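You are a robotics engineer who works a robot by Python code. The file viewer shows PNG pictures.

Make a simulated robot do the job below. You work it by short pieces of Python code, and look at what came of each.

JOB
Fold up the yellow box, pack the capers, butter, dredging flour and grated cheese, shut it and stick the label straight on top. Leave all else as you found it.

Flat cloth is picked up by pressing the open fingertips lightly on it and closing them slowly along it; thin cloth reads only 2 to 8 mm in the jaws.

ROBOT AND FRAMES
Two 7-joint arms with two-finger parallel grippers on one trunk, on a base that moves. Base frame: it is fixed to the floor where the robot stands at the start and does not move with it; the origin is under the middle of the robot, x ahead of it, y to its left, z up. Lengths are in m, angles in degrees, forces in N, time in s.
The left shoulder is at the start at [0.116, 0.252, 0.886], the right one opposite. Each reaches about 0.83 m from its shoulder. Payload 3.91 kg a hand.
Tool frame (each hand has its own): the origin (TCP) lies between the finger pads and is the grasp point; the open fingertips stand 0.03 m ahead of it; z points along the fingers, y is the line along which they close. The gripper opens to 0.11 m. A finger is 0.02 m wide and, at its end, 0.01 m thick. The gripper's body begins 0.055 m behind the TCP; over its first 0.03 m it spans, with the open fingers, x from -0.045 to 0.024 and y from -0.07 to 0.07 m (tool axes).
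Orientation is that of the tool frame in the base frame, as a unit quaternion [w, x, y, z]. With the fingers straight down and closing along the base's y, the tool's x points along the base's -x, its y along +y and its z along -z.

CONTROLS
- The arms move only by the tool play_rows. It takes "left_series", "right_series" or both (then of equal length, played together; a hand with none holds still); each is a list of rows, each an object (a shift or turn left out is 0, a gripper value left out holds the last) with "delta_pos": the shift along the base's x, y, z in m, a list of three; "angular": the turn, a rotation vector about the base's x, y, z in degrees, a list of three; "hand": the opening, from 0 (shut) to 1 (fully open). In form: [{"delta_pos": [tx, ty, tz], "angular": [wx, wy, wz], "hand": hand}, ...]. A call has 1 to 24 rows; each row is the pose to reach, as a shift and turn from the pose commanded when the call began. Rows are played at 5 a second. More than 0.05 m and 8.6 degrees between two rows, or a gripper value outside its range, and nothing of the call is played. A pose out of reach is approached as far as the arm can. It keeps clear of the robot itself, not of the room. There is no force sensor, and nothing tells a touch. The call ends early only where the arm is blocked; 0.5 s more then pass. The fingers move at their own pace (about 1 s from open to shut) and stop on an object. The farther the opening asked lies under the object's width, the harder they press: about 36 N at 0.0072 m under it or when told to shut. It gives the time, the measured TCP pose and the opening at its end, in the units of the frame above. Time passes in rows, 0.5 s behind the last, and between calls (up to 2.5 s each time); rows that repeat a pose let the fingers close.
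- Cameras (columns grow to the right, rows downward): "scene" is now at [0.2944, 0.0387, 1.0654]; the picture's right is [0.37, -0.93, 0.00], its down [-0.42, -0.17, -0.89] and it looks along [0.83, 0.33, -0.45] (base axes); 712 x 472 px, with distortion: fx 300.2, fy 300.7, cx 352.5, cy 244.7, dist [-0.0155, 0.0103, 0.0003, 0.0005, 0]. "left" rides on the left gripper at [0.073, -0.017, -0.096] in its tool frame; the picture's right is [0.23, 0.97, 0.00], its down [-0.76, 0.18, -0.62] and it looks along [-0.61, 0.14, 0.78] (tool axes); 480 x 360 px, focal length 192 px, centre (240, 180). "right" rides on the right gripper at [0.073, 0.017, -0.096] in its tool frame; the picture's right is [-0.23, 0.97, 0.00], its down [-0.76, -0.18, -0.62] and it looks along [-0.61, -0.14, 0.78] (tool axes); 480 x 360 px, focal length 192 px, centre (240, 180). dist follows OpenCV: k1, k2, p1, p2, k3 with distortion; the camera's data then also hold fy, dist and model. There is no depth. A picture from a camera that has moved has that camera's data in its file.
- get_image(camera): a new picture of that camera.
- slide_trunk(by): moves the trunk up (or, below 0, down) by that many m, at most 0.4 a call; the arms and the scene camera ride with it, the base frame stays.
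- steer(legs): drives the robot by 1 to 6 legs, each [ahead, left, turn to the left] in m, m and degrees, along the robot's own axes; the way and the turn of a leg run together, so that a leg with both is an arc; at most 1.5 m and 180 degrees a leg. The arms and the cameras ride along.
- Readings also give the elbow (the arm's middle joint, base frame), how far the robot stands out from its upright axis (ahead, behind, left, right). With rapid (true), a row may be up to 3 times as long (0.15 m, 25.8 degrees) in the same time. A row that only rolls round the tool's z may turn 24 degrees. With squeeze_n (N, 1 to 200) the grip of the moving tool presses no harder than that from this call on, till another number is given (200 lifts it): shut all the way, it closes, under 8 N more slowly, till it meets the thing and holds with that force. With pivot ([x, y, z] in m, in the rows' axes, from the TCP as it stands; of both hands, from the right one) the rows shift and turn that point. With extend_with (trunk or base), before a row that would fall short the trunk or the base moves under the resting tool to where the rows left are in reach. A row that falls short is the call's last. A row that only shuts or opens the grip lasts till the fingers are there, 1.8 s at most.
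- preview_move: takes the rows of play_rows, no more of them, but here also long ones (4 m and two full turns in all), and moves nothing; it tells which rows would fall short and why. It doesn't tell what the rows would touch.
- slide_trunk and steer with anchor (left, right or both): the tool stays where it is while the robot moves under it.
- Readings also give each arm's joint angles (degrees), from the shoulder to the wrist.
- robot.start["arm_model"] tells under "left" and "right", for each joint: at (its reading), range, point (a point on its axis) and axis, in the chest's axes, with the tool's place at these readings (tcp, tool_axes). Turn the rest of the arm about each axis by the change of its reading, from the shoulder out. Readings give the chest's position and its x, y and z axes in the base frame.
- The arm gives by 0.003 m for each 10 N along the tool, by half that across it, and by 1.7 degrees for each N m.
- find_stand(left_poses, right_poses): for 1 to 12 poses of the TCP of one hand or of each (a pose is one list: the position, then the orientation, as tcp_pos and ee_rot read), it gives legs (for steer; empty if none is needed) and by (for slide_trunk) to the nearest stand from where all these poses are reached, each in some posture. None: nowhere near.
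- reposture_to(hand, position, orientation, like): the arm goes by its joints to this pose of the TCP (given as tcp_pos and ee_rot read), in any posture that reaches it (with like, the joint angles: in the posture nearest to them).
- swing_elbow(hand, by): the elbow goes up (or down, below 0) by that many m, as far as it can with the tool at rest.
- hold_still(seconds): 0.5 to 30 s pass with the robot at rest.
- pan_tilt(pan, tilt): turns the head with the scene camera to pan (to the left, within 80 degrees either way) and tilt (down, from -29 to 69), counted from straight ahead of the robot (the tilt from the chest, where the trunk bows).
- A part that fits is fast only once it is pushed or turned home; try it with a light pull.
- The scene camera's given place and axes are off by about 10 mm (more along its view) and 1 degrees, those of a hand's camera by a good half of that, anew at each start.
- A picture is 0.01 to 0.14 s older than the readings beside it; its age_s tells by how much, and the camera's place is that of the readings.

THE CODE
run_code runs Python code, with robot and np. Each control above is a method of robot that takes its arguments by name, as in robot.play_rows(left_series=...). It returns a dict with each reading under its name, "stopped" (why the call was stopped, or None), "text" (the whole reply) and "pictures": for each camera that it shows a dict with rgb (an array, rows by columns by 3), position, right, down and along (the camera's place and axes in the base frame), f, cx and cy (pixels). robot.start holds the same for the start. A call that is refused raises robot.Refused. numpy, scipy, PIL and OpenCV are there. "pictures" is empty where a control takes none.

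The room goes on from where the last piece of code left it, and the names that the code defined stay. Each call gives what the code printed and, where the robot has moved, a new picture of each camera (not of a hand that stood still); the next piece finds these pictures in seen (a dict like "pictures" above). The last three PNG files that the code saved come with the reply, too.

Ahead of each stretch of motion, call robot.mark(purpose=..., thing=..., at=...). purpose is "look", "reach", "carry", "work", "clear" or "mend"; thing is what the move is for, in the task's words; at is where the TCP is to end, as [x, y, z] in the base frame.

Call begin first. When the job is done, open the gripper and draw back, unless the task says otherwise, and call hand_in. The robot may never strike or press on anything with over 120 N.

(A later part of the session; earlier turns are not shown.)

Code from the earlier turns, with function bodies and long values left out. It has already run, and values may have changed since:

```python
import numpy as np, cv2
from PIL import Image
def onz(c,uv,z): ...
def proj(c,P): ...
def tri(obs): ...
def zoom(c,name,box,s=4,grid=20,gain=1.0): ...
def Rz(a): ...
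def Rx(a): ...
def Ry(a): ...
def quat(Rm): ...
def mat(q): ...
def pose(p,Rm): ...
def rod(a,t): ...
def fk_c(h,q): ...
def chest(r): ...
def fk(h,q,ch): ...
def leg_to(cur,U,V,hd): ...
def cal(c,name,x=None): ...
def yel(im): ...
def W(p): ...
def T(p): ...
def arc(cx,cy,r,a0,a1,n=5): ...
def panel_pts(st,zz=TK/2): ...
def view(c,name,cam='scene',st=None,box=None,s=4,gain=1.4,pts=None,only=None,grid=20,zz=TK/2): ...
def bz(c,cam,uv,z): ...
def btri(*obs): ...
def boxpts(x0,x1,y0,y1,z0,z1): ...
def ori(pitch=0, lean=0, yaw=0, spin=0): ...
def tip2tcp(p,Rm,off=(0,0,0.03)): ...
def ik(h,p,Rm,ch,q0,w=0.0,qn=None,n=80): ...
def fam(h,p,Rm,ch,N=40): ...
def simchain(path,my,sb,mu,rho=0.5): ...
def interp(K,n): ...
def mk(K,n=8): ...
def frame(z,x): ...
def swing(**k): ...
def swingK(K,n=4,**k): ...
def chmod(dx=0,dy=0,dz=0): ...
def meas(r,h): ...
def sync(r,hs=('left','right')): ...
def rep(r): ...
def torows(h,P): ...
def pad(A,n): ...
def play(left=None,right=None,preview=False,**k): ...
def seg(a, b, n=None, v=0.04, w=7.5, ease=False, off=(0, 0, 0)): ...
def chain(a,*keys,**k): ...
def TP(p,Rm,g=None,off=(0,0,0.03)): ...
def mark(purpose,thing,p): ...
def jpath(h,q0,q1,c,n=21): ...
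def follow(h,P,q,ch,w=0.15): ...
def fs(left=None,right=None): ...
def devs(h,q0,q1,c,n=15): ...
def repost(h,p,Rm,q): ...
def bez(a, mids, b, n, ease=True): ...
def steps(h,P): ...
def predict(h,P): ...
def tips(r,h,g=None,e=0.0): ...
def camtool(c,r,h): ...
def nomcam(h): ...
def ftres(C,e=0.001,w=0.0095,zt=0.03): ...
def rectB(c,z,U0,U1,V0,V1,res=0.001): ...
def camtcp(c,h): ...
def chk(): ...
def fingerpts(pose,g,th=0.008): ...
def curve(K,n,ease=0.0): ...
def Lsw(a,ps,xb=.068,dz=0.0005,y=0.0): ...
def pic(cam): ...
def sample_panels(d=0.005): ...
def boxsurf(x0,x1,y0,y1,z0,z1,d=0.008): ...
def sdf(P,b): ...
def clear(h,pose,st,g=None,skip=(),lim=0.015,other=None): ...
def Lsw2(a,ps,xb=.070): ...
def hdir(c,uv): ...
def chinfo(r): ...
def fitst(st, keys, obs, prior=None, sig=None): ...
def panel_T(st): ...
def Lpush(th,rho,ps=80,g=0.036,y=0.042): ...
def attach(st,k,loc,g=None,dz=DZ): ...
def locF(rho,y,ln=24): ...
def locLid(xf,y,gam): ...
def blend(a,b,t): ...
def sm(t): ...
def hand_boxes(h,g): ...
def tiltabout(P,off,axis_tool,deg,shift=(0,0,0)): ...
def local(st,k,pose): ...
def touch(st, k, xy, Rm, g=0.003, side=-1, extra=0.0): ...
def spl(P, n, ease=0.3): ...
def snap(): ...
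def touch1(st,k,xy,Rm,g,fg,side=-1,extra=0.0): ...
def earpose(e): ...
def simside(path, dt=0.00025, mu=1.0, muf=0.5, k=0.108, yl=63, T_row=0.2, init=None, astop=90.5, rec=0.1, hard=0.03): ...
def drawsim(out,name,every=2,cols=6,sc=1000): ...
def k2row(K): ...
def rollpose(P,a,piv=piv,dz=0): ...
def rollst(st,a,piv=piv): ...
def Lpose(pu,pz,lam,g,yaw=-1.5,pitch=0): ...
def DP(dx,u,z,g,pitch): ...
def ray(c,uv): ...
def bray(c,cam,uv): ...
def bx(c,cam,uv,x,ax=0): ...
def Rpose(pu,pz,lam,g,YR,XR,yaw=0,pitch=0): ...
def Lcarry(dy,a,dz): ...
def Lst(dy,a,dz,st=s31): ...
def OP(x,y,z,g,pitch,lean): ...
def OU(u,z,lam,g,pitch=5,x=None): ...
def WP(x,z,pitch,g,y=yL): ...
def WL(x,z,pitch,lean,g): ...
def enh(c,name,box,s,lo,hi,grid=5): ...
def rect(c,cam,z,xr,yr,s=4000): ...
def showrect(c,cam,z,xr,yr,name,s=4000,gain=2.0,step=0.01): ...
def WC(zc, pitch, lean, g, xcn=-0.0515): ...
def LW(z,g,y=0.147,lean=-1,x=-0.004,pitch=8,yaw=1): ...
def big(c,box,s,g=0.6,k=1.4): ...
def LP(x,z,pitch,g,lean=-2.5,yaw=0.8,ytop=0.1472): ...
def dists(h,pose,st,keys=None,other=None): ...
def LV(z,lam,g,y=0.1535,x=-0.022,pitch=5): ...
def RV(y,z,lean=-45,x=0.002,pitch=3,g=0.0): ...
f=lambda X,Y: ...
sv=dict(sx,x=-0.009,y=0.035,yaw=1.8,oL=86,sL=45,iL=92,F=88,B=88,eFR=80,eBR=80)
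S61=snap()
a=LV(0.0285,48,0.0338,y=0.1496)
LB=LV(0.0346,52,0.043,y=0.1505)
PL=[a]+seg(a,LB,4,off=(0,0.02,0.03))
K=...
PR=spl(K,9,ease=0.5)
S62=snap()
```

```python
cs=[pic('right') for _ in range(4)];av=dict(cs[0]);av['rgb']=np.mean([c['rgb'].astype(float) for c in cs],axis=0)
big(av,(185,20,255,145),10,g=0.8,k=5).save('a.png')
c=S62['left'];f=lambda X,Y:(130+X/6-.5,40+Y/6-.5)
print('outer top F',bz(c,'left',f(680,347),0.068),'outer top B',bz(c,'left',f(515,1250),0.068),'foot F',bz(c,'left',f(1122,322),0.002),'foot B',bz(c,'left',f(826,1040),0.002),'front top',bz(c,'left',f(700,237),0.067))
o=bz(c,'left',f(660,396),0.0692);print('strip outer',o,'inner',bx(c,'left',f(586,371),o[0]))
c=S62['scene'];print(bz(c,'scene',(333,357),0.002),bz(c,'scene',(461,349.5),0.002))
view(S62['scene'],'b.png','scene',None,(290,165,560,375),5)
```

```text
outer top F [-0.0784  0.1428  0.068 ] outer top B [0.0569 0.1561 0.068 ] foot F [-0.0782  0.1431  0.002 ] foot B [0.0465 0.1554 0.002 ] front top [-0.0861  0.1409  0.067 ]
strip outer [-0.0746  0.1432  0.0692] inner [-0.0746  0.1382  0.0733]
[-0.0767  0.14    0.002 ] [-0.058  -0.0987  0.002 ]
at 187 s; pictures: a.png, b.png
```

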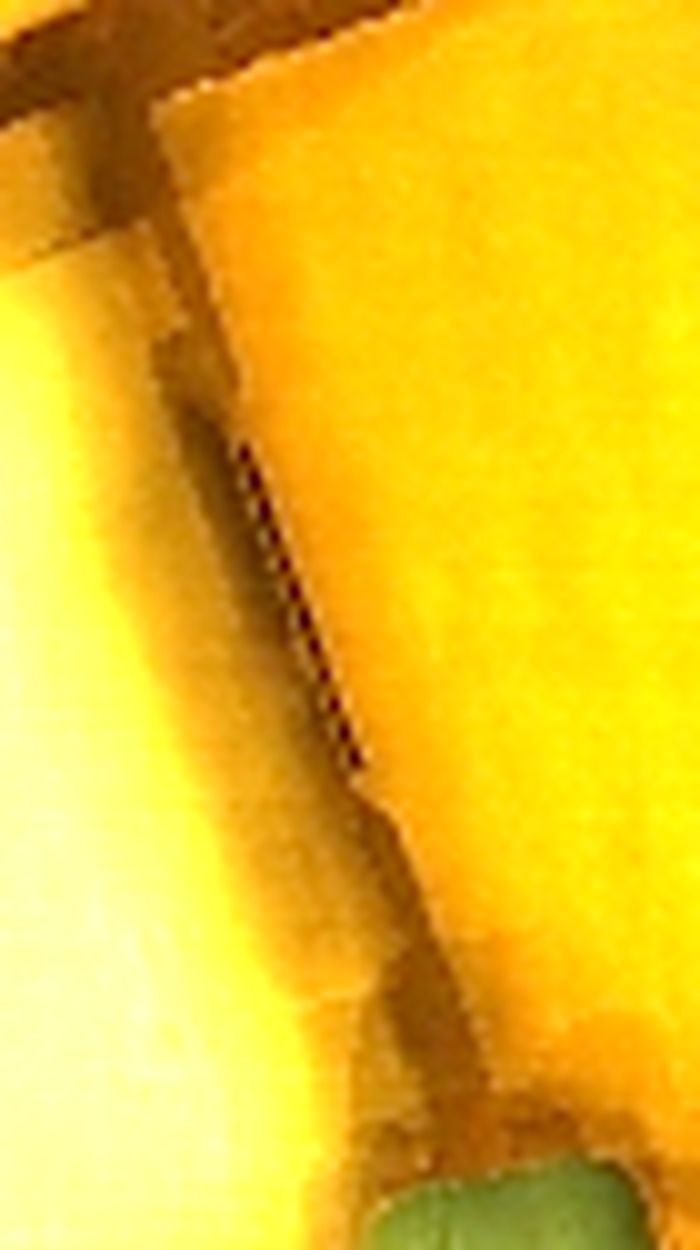

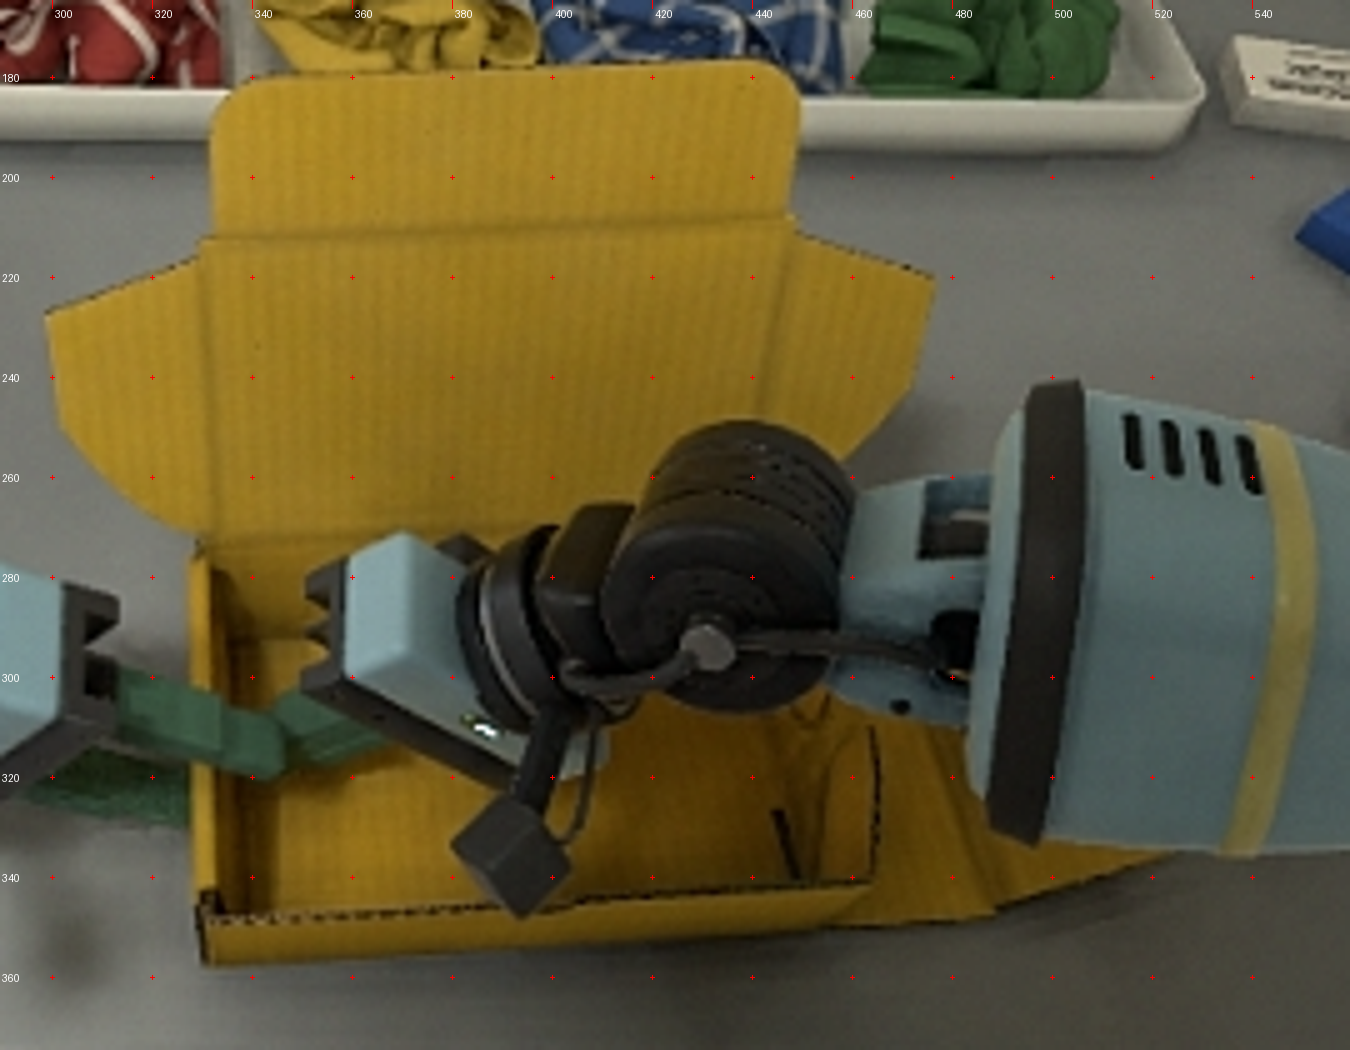

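```python
LB2=LV(0.0346,52,0.043,y=0.1510,x=-0.008)
PL=seg(LB,LB2,4)
a=RV(0.1348,0.012,x=-0.001)
PR=spl([a,RV(0.1345,0.012,x=-0.0125),RV(0.1382,0.012,x=-0.014)],6)
r=play(left=PL,right=PR)
S63=snap()
def avg(cam,n=4):
    cs=[pic(cam) for _ in range(n)];av=dict(cs[0]);av['rgb']=np.mean([c['rgb'].astype(float) for c in cs],axis=0);return av
M=Image.new('RGB',(1900,1260));M.paste(big(avg('right'),(190,25,260,150),10,g=0.8,k=4.5),(0,0));M.paste(big(S63['left'],(130,40,330,250),6,k=1.3),(700,0));M.save('a.png')
```

```text
t 188.3 stopped None
  left tcp [-0.0133  0.162   0.0656] tip [-0.0104  0.1388  0.0467] err mm [-2.5  0.7 -4.3] deg [1.1 0.6 0.1] gap 0.0429 
     q [57.2, 38.4, -61.3, 104.6, 81.6, -49.0, 45.8] elbow [-0.23  0.54  0.2 ]
  right tcp [-0.0106  0.1151  0.0344] tip [-0.0092  0.1362  0.0131] err mm [ 4.7 -1.9  1.2] deg [-0.2  0.3 -0.5] gap 0.0002 
     q [80.5, 31.3, -94.4, 98.6, -100.8, 32.6, -116.1] elbow [-0.13 -0.29  0.26]
at 188 s; pictures: scene, right, left, a.png
```

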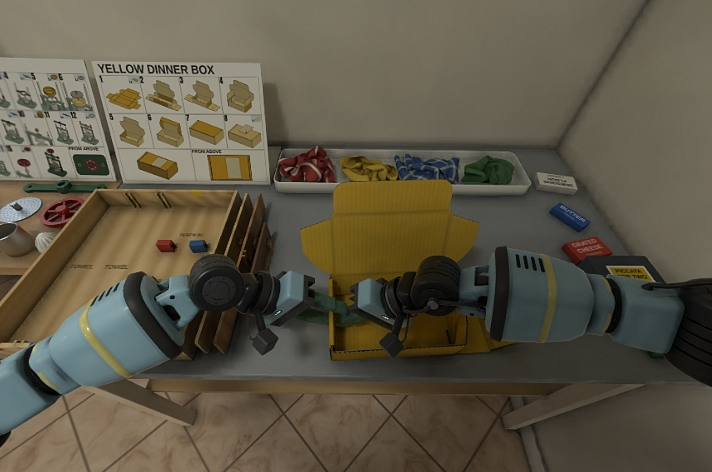

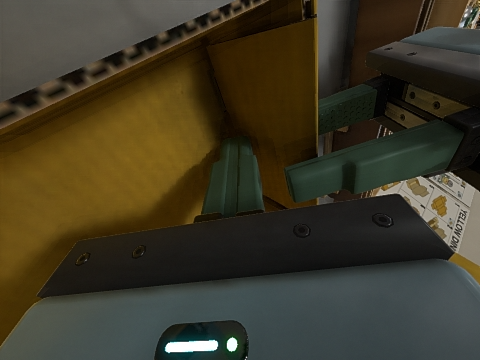

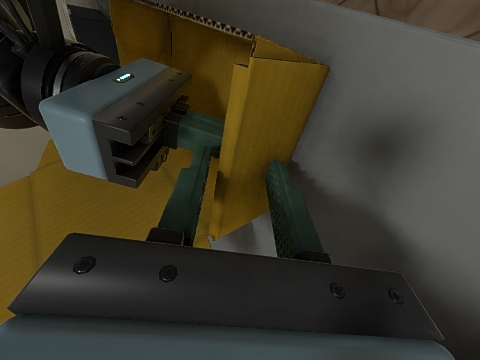

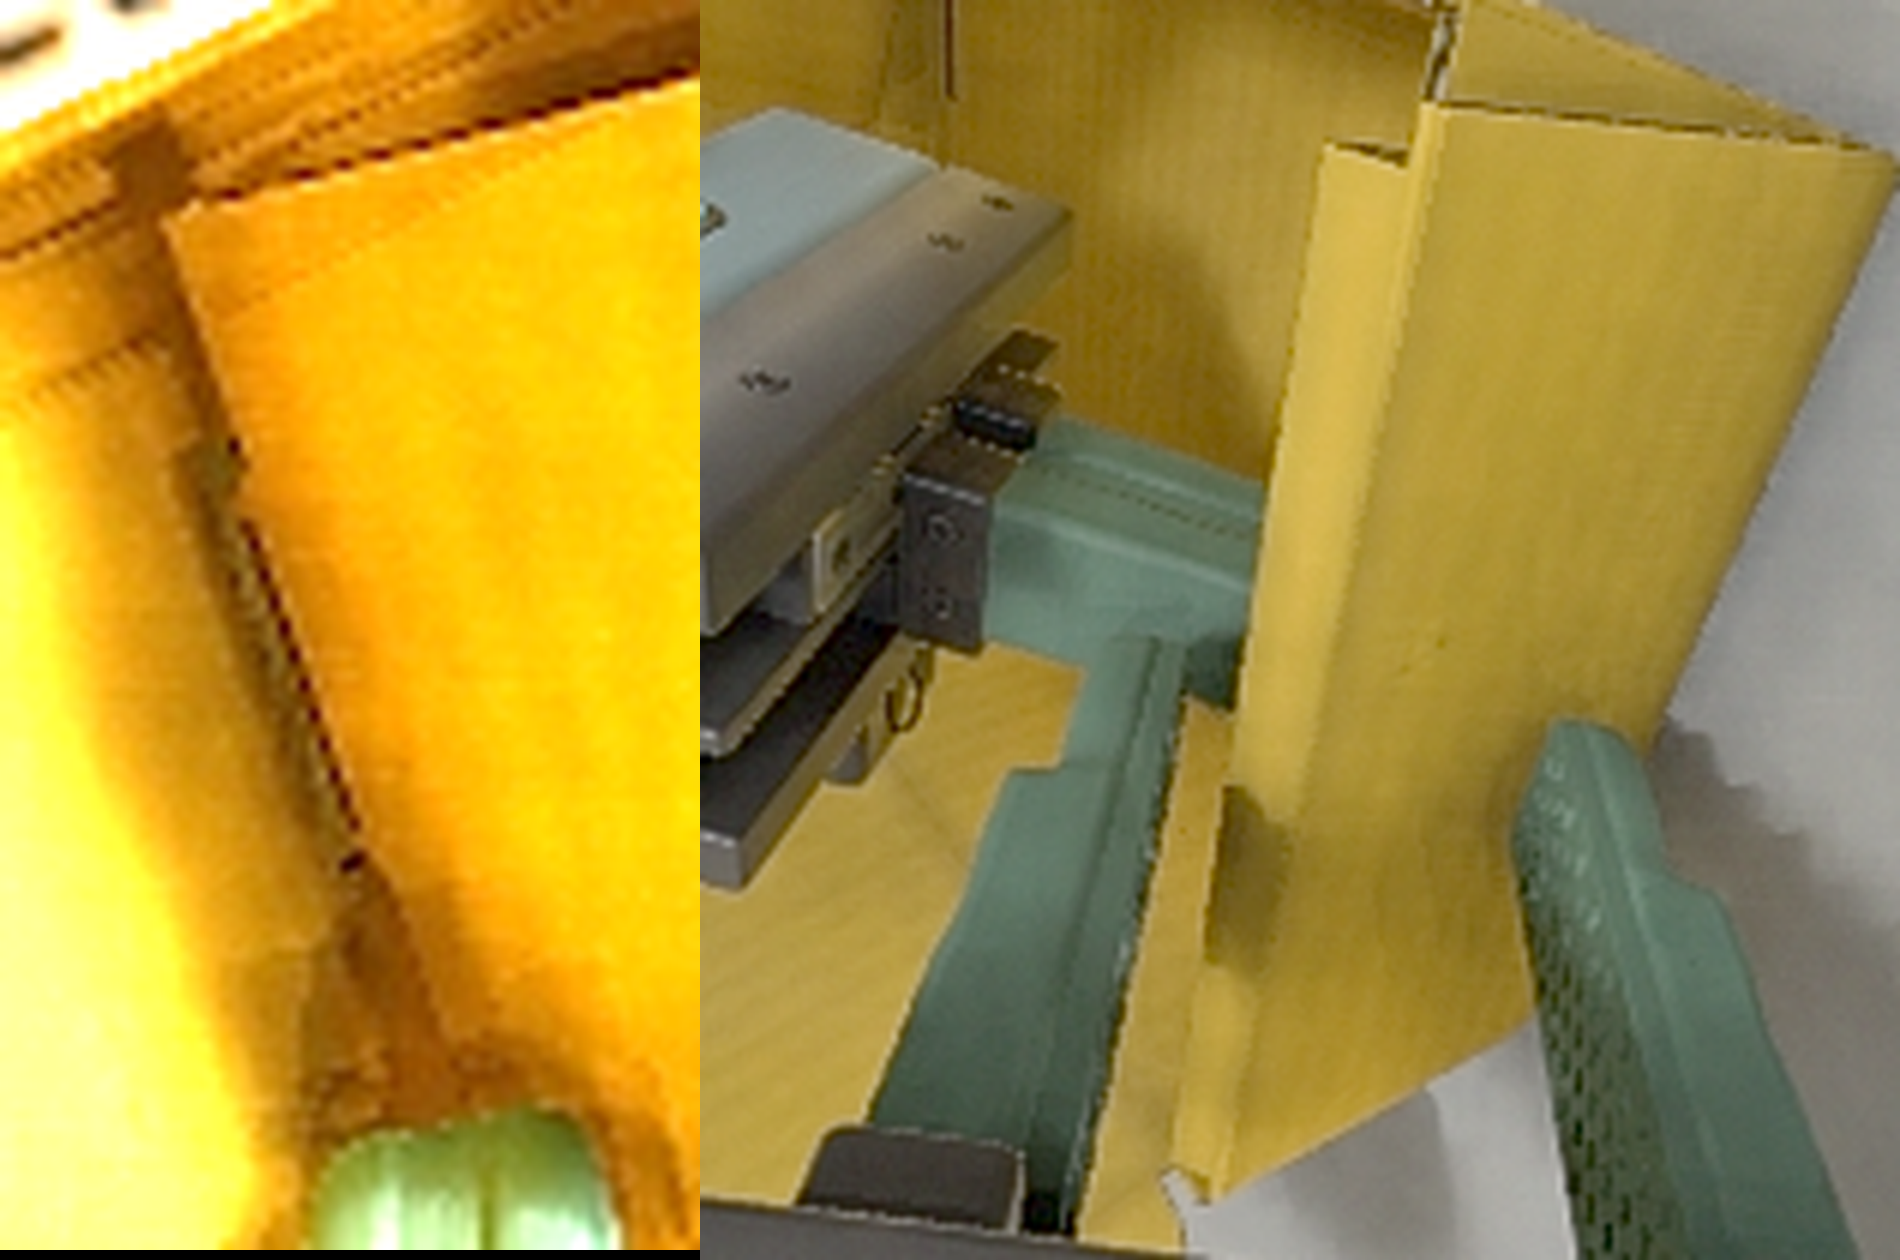

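```python
play(right=[RV(0.1392,0.012,x=-0.014)],preview=True)
LB3=LV(0.0505,52,0.031,y=0.1510,x=-0.008)
PL=seg(LB2,LB3,4,off=(0,0,0.03))
PR=[RV(0.1382,0.012,x=-0.014)]*2+seg(RV(0.1382,0.012,x=-0.014),RV(0.1388,0.012,x=-0.014),2)
play(left=PL,right=PR,preview=True)
r=play(left=PL,right=PR)
S64=snap()
M=Image.new('RGB',(1900,1260));M.paste(big(avg('right'),(190,25,260,150),10,g=0.8,k=4.5),(0,0));M.paste(big(S64['left'],(130,40,330,250),6,k=1.3),(700,0));M.save('a.png')
```

```text
every row is in reach
every row is in reach
t 189.4 stopped None
  left tcp [-0.0123  0.1654  0.0775] tip [-0.0093  0.1424  0.0585] err mm [-1.5  0.4 -3.6] deg [1.5 0.2 0.3] gap 0.0315 
     q [58.1, 39.3, -60.8, 106.0, 81.4, -49.8, 47.3] elbow [-0.23  0.55  0.2 ]
  right tcp [-0.0125  0.1156  0.0364] tip [-0.0114  0.1369  0.0152] err mm [ 2.7 -2.   3.2] deg [ 0.1  0.5 -0.2] gap 0.0002 
     q [80.5, 31.3, -94.3, 98.8, -100.4, 32.6, -116.4] elbow [-0.13 -0.29  0.26]
at 189 s; pictures: scene, left, a.png
```

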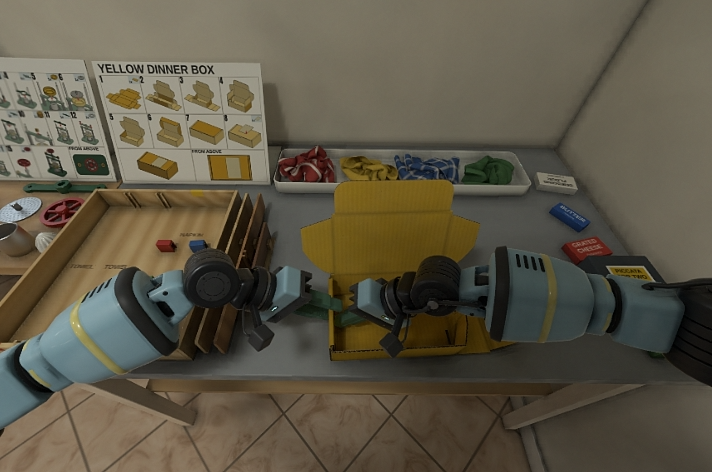

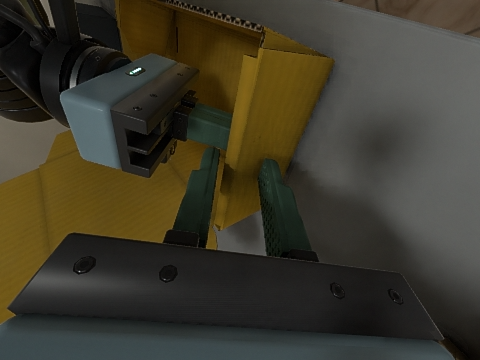

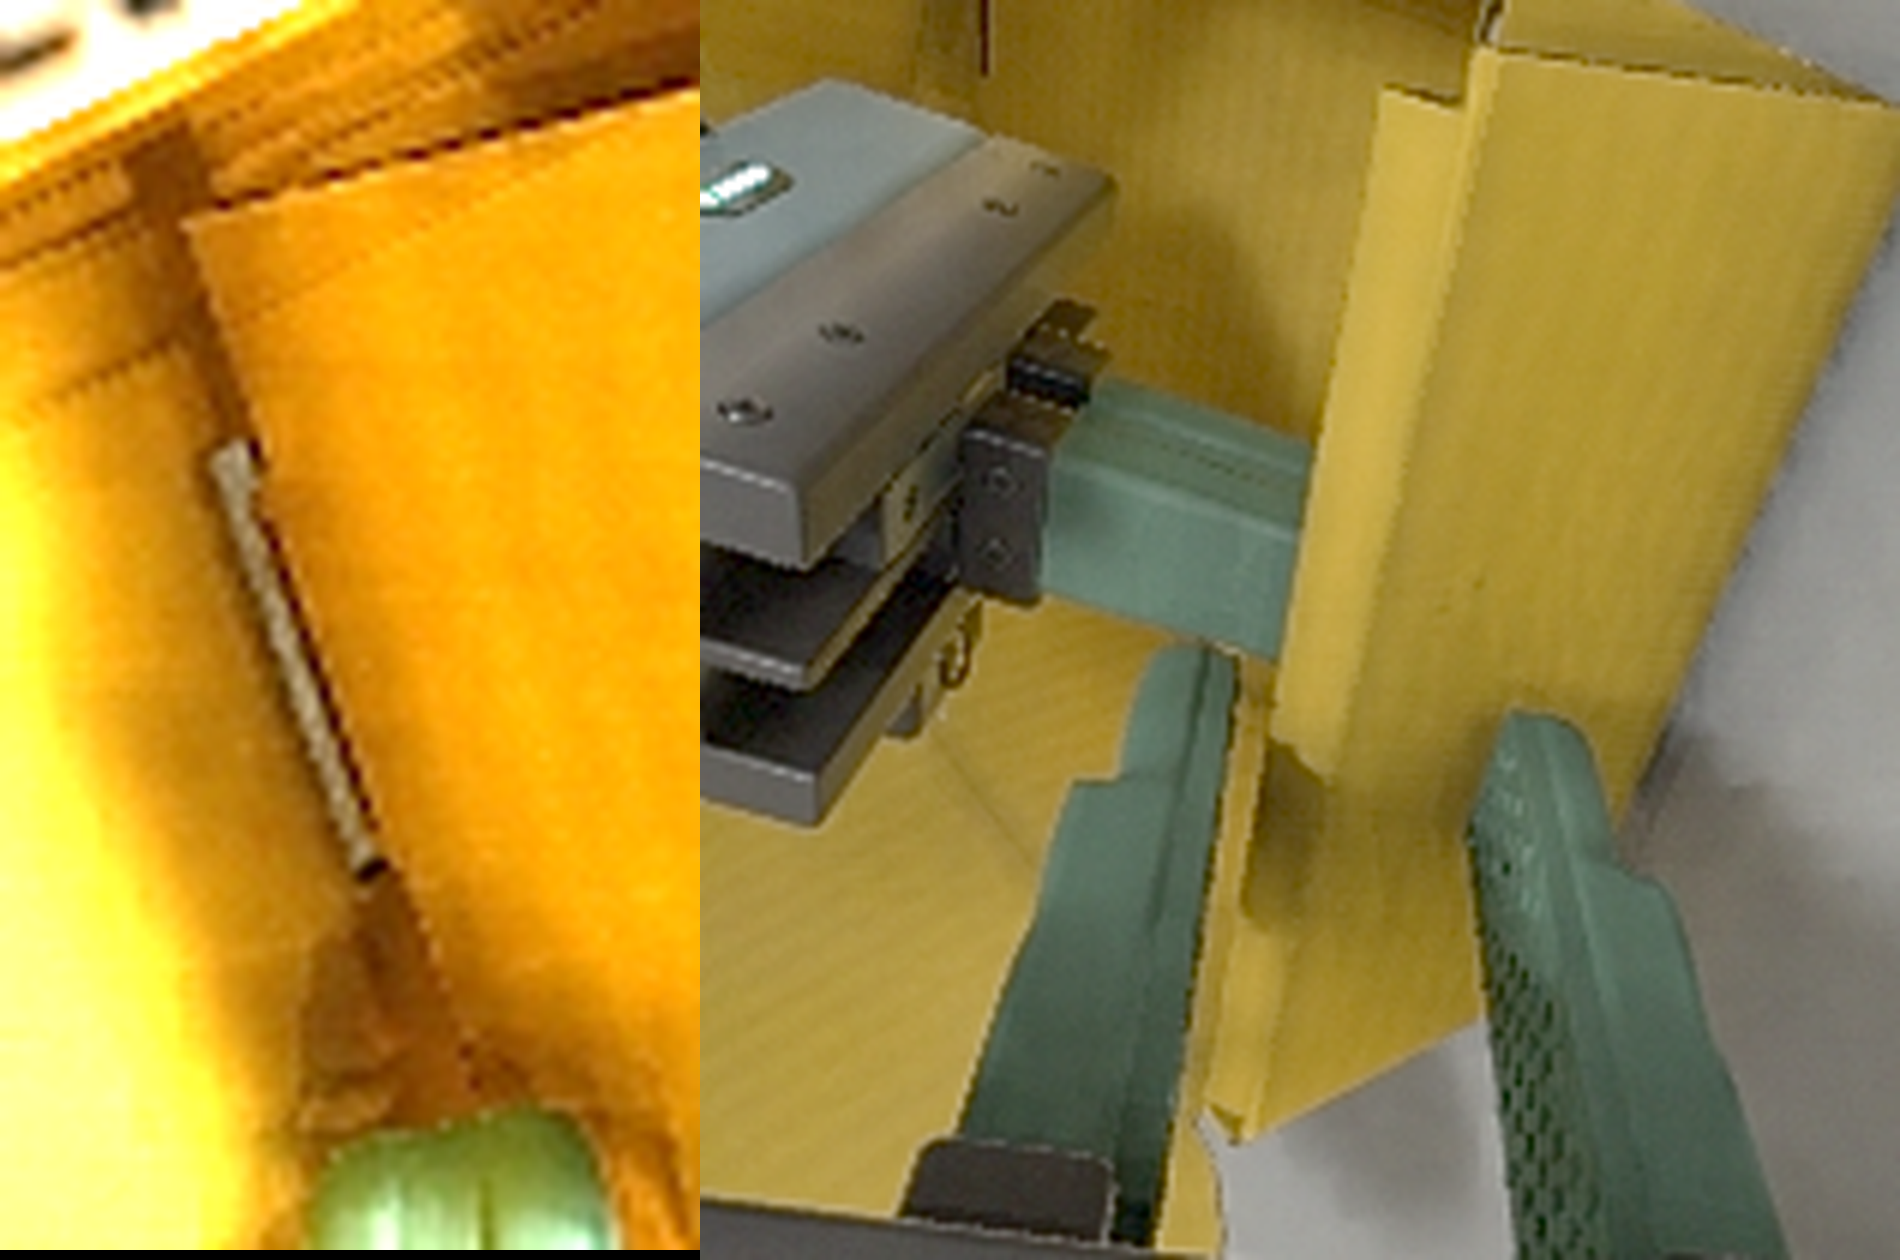

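```python
LB4=LV(0.049,52,0.0275,y=0.1512,x=-0.008);LB5=LV(0.0375,52,0.0275,y=0.1515,x=-0.008)
PL=[LB4]+seg(LB4,LB5,6)
mark('work','top of the left wall of the yellow box',PL[-1][0])
r=play(left=PL)
print([k for k in r if k not in ('stopped','text','t','pictures') and not k.startswith(('left','right'))])
S65=snap()
M=Image.new('RGB',(1900,1260));M.paste(big(avg('right'),(190,25,260,150),10,g=0.8,k=4.5),(0,0));M.paste(big(S65['left'],(130,40,330,250),6,k=1.3),(700,0));M.save('a.png')
```

```text
t 191.2 stopped None
  left tcp [-0.0116  0.1681  0.0708] tip [-0.0085  0.1447  0.0522] err mm [-0.7  1.5  4.1] deg [0.5 0.1 0.3] gap 0.0287 
     q [56.8, 39.2, -60.4, 104.9, 82.7, -48.6, 44.6] elbow [-0.24  0.55  0.2 ]
  right tcp [-0.0128  0.1165  0.0338] tip [-0.0116  0.1376  0.0125] err mm [ 2.5 -1.1  0.6] deg [-0.4  0.5 -0.3] gap 0.0002 
     q [80.4, 31.1, -94.5, 98.5, -100.7, 32.7, -116.2] elbow [-0.13 -0.29  0.26]
['trunk travel left (down, up)', 'robot x, y, heading', 'stands out', 'chest position', 'chest axes', 'head pan, tilt']
at 191 s; pictures: scene, left, a.png
```

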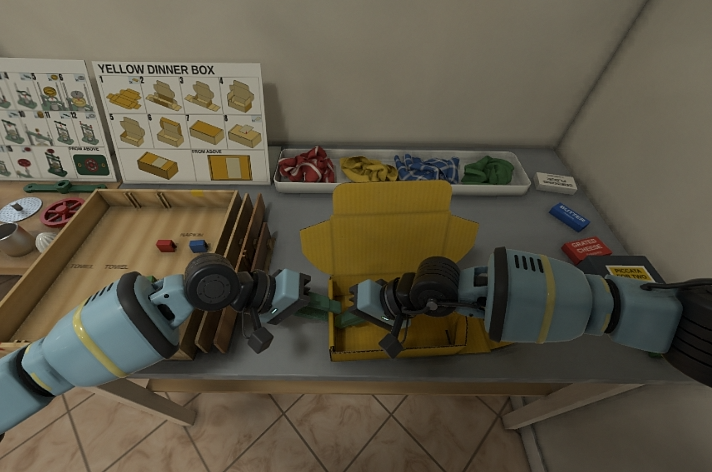

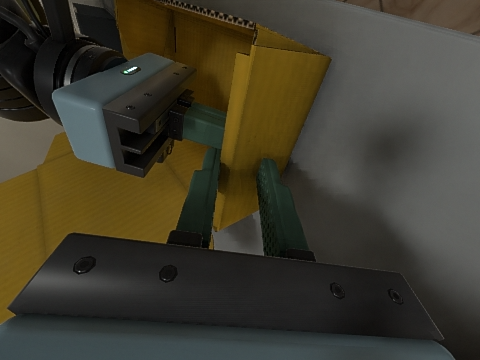

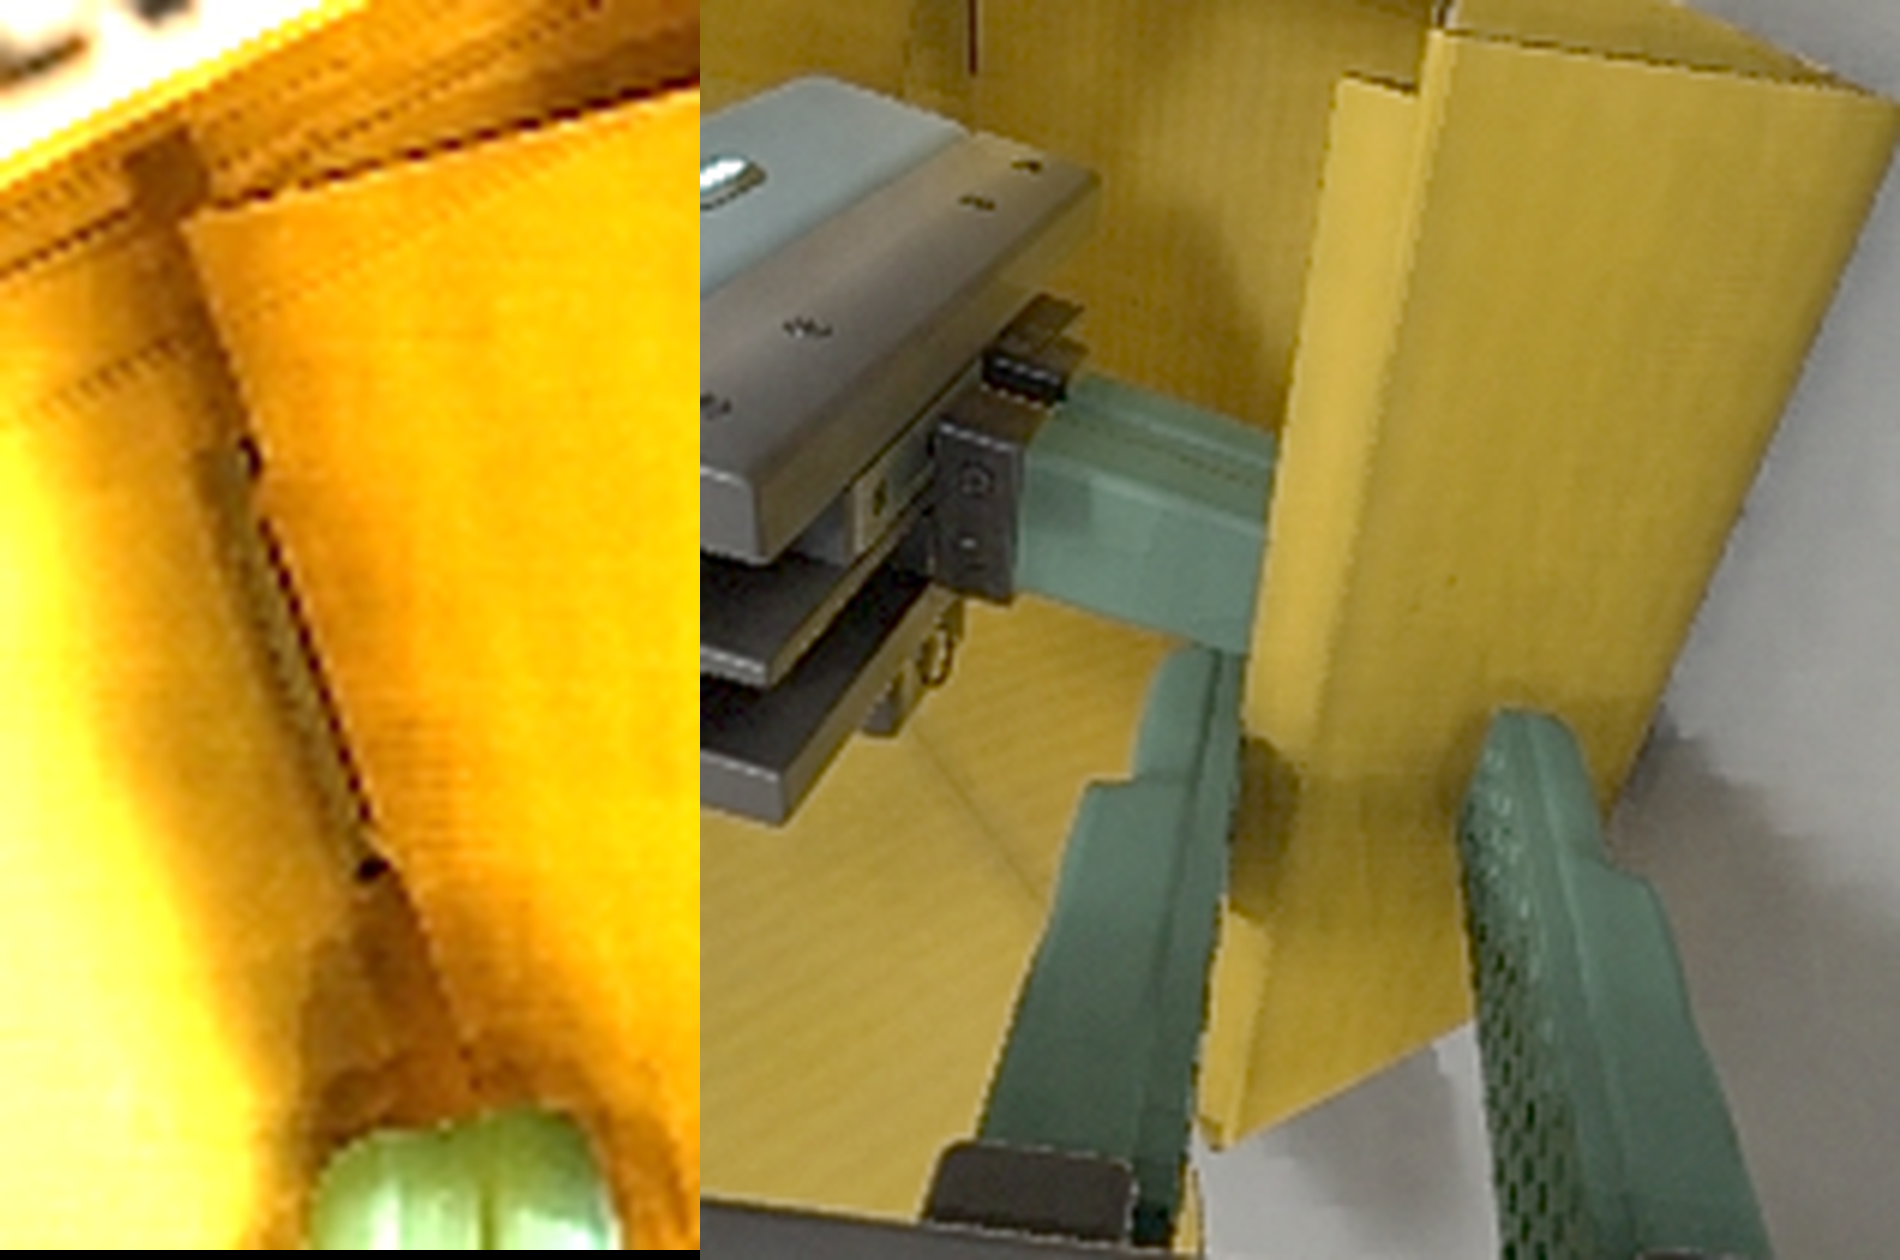

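```python
LB6=(LB5[0]+[0,-0.0005,-0.010],LB5[1],0.0312)
PL=seg(LB5,LB6,6);PL=[(p[0],p[1],0.0312) for p in PL]
PR=seg(RV(0.1388,0.012,x=-0.014),RV(0.1386,0.009,x=-0.014),6)
r=play(left=PL,right=PR)
print([k for k in r if k not in ('stopped','text','t','pictures') and not k.startswith(('left','right'))])
S66=snap()
M=Image.new('RGB',(1900,1260));M.paste(big(avg('right'),(190,25,260,150),10,g=0.8,k=4.5),(0,0));M.paste(big(S66['left'],(130,40,330,250),6,k=1.3),(700,0));M.save('a.png')
```

```text
t 192.7 stopped None
  left tcp [-0.0123  0.1681  0.065 ] tip [-0.0092  0.1448  0.0463] err mm [-1.5  2.   8.3] deg [ 0.7 -0.1  0.3] gap 0.0341 
     q [56.5, 38.9, -60.6, 104.1, 82.6, -48.4, 43.9] elbow [-0.24  0.54  0.19]
  right tcp [-0.0123  0.1166  0.0323] tip [-0.0111  0.1378  0.0111] err mm [ 3.  -0.8  2.1] deg [-0.1  0.4 -0.3] gap 0.0002 
     q [80.1, 30.9, -94.4, 98.1, -100.3, 32.3, -116.8] elbow [-0.13 -0.29  0.26]
['trunk travel left (down, up)', 'robot x, y, heading', 'stands out', 'chest position', 'chest axes', 'head pan, tilt']
at 193 s; pictures: scene, left, a.png
```

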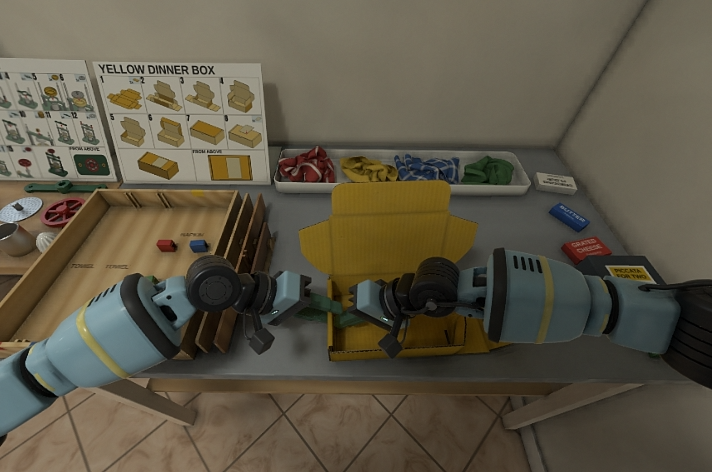

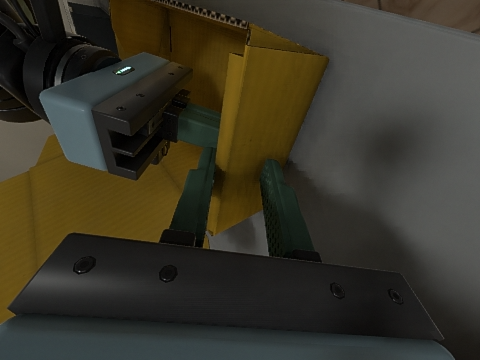

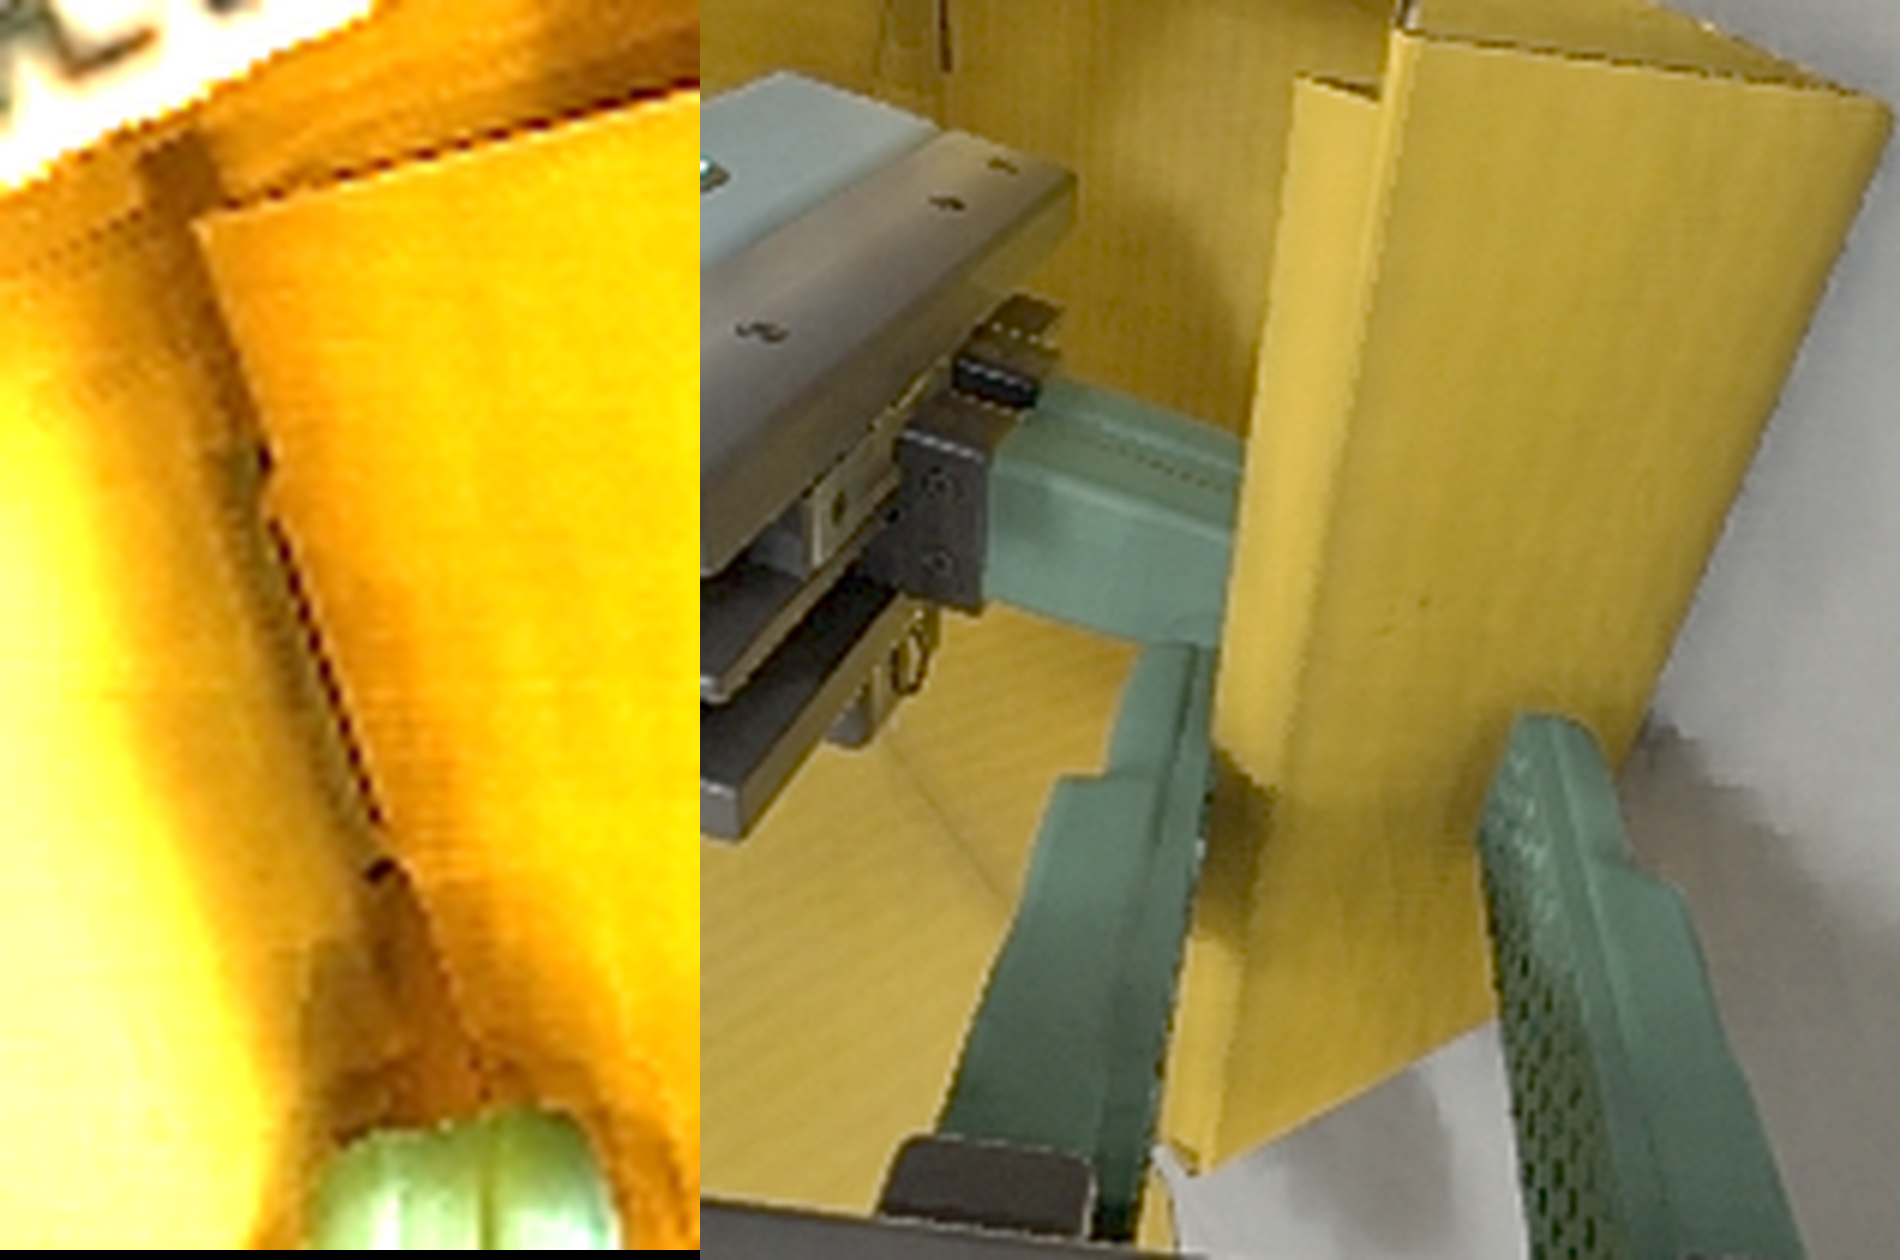

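```python
A66=avg('right',8)
M=Image.new('RGB',(1920,1300))
M.paste(big(S64['right'],(195,0,335,130),6.8,g=0.7,k=2.6),(0,0));M.paste(big(A66,(195,0,335,130),6.8,g=0.7,k=2.6),(960,0))
M.paste(big(S64['left'],(225,10,285,70),6.8,k=1.3),(0,890));M.paste(big(S65['left'],(220,10,280,70),6.8,k=1.3),(420,890));M.paste(big(S66['left'],(215,10,275,70),6.8,k=1.3),(840,890))
M.save('a.png')
M=Image.new('RGB',(1920,1300))
M.paste(big(A66,(205,60,245,120),21,g=0.9,k=6.5),(0,0))
M.paste(big(S64['left'],(200,212,235,245),10,k=1.3),(860,0));M.paste(big(S65['left'],(200,212,235,245),10,k=1.3),(1215,0));M.paste(big(S66['left'],(195,215,230,248),10,k=1.3),(1570,0))
M.paste(big(S64['scene'],(315,260,375,365),8,k=1.5),(860,400));M.paste(big(S66['scene'],(315,260,375,365),8,k=1.5),(1360,400))
M.save('b.png')
```

```text
at 193 s; pictures: a.png, b.png
```

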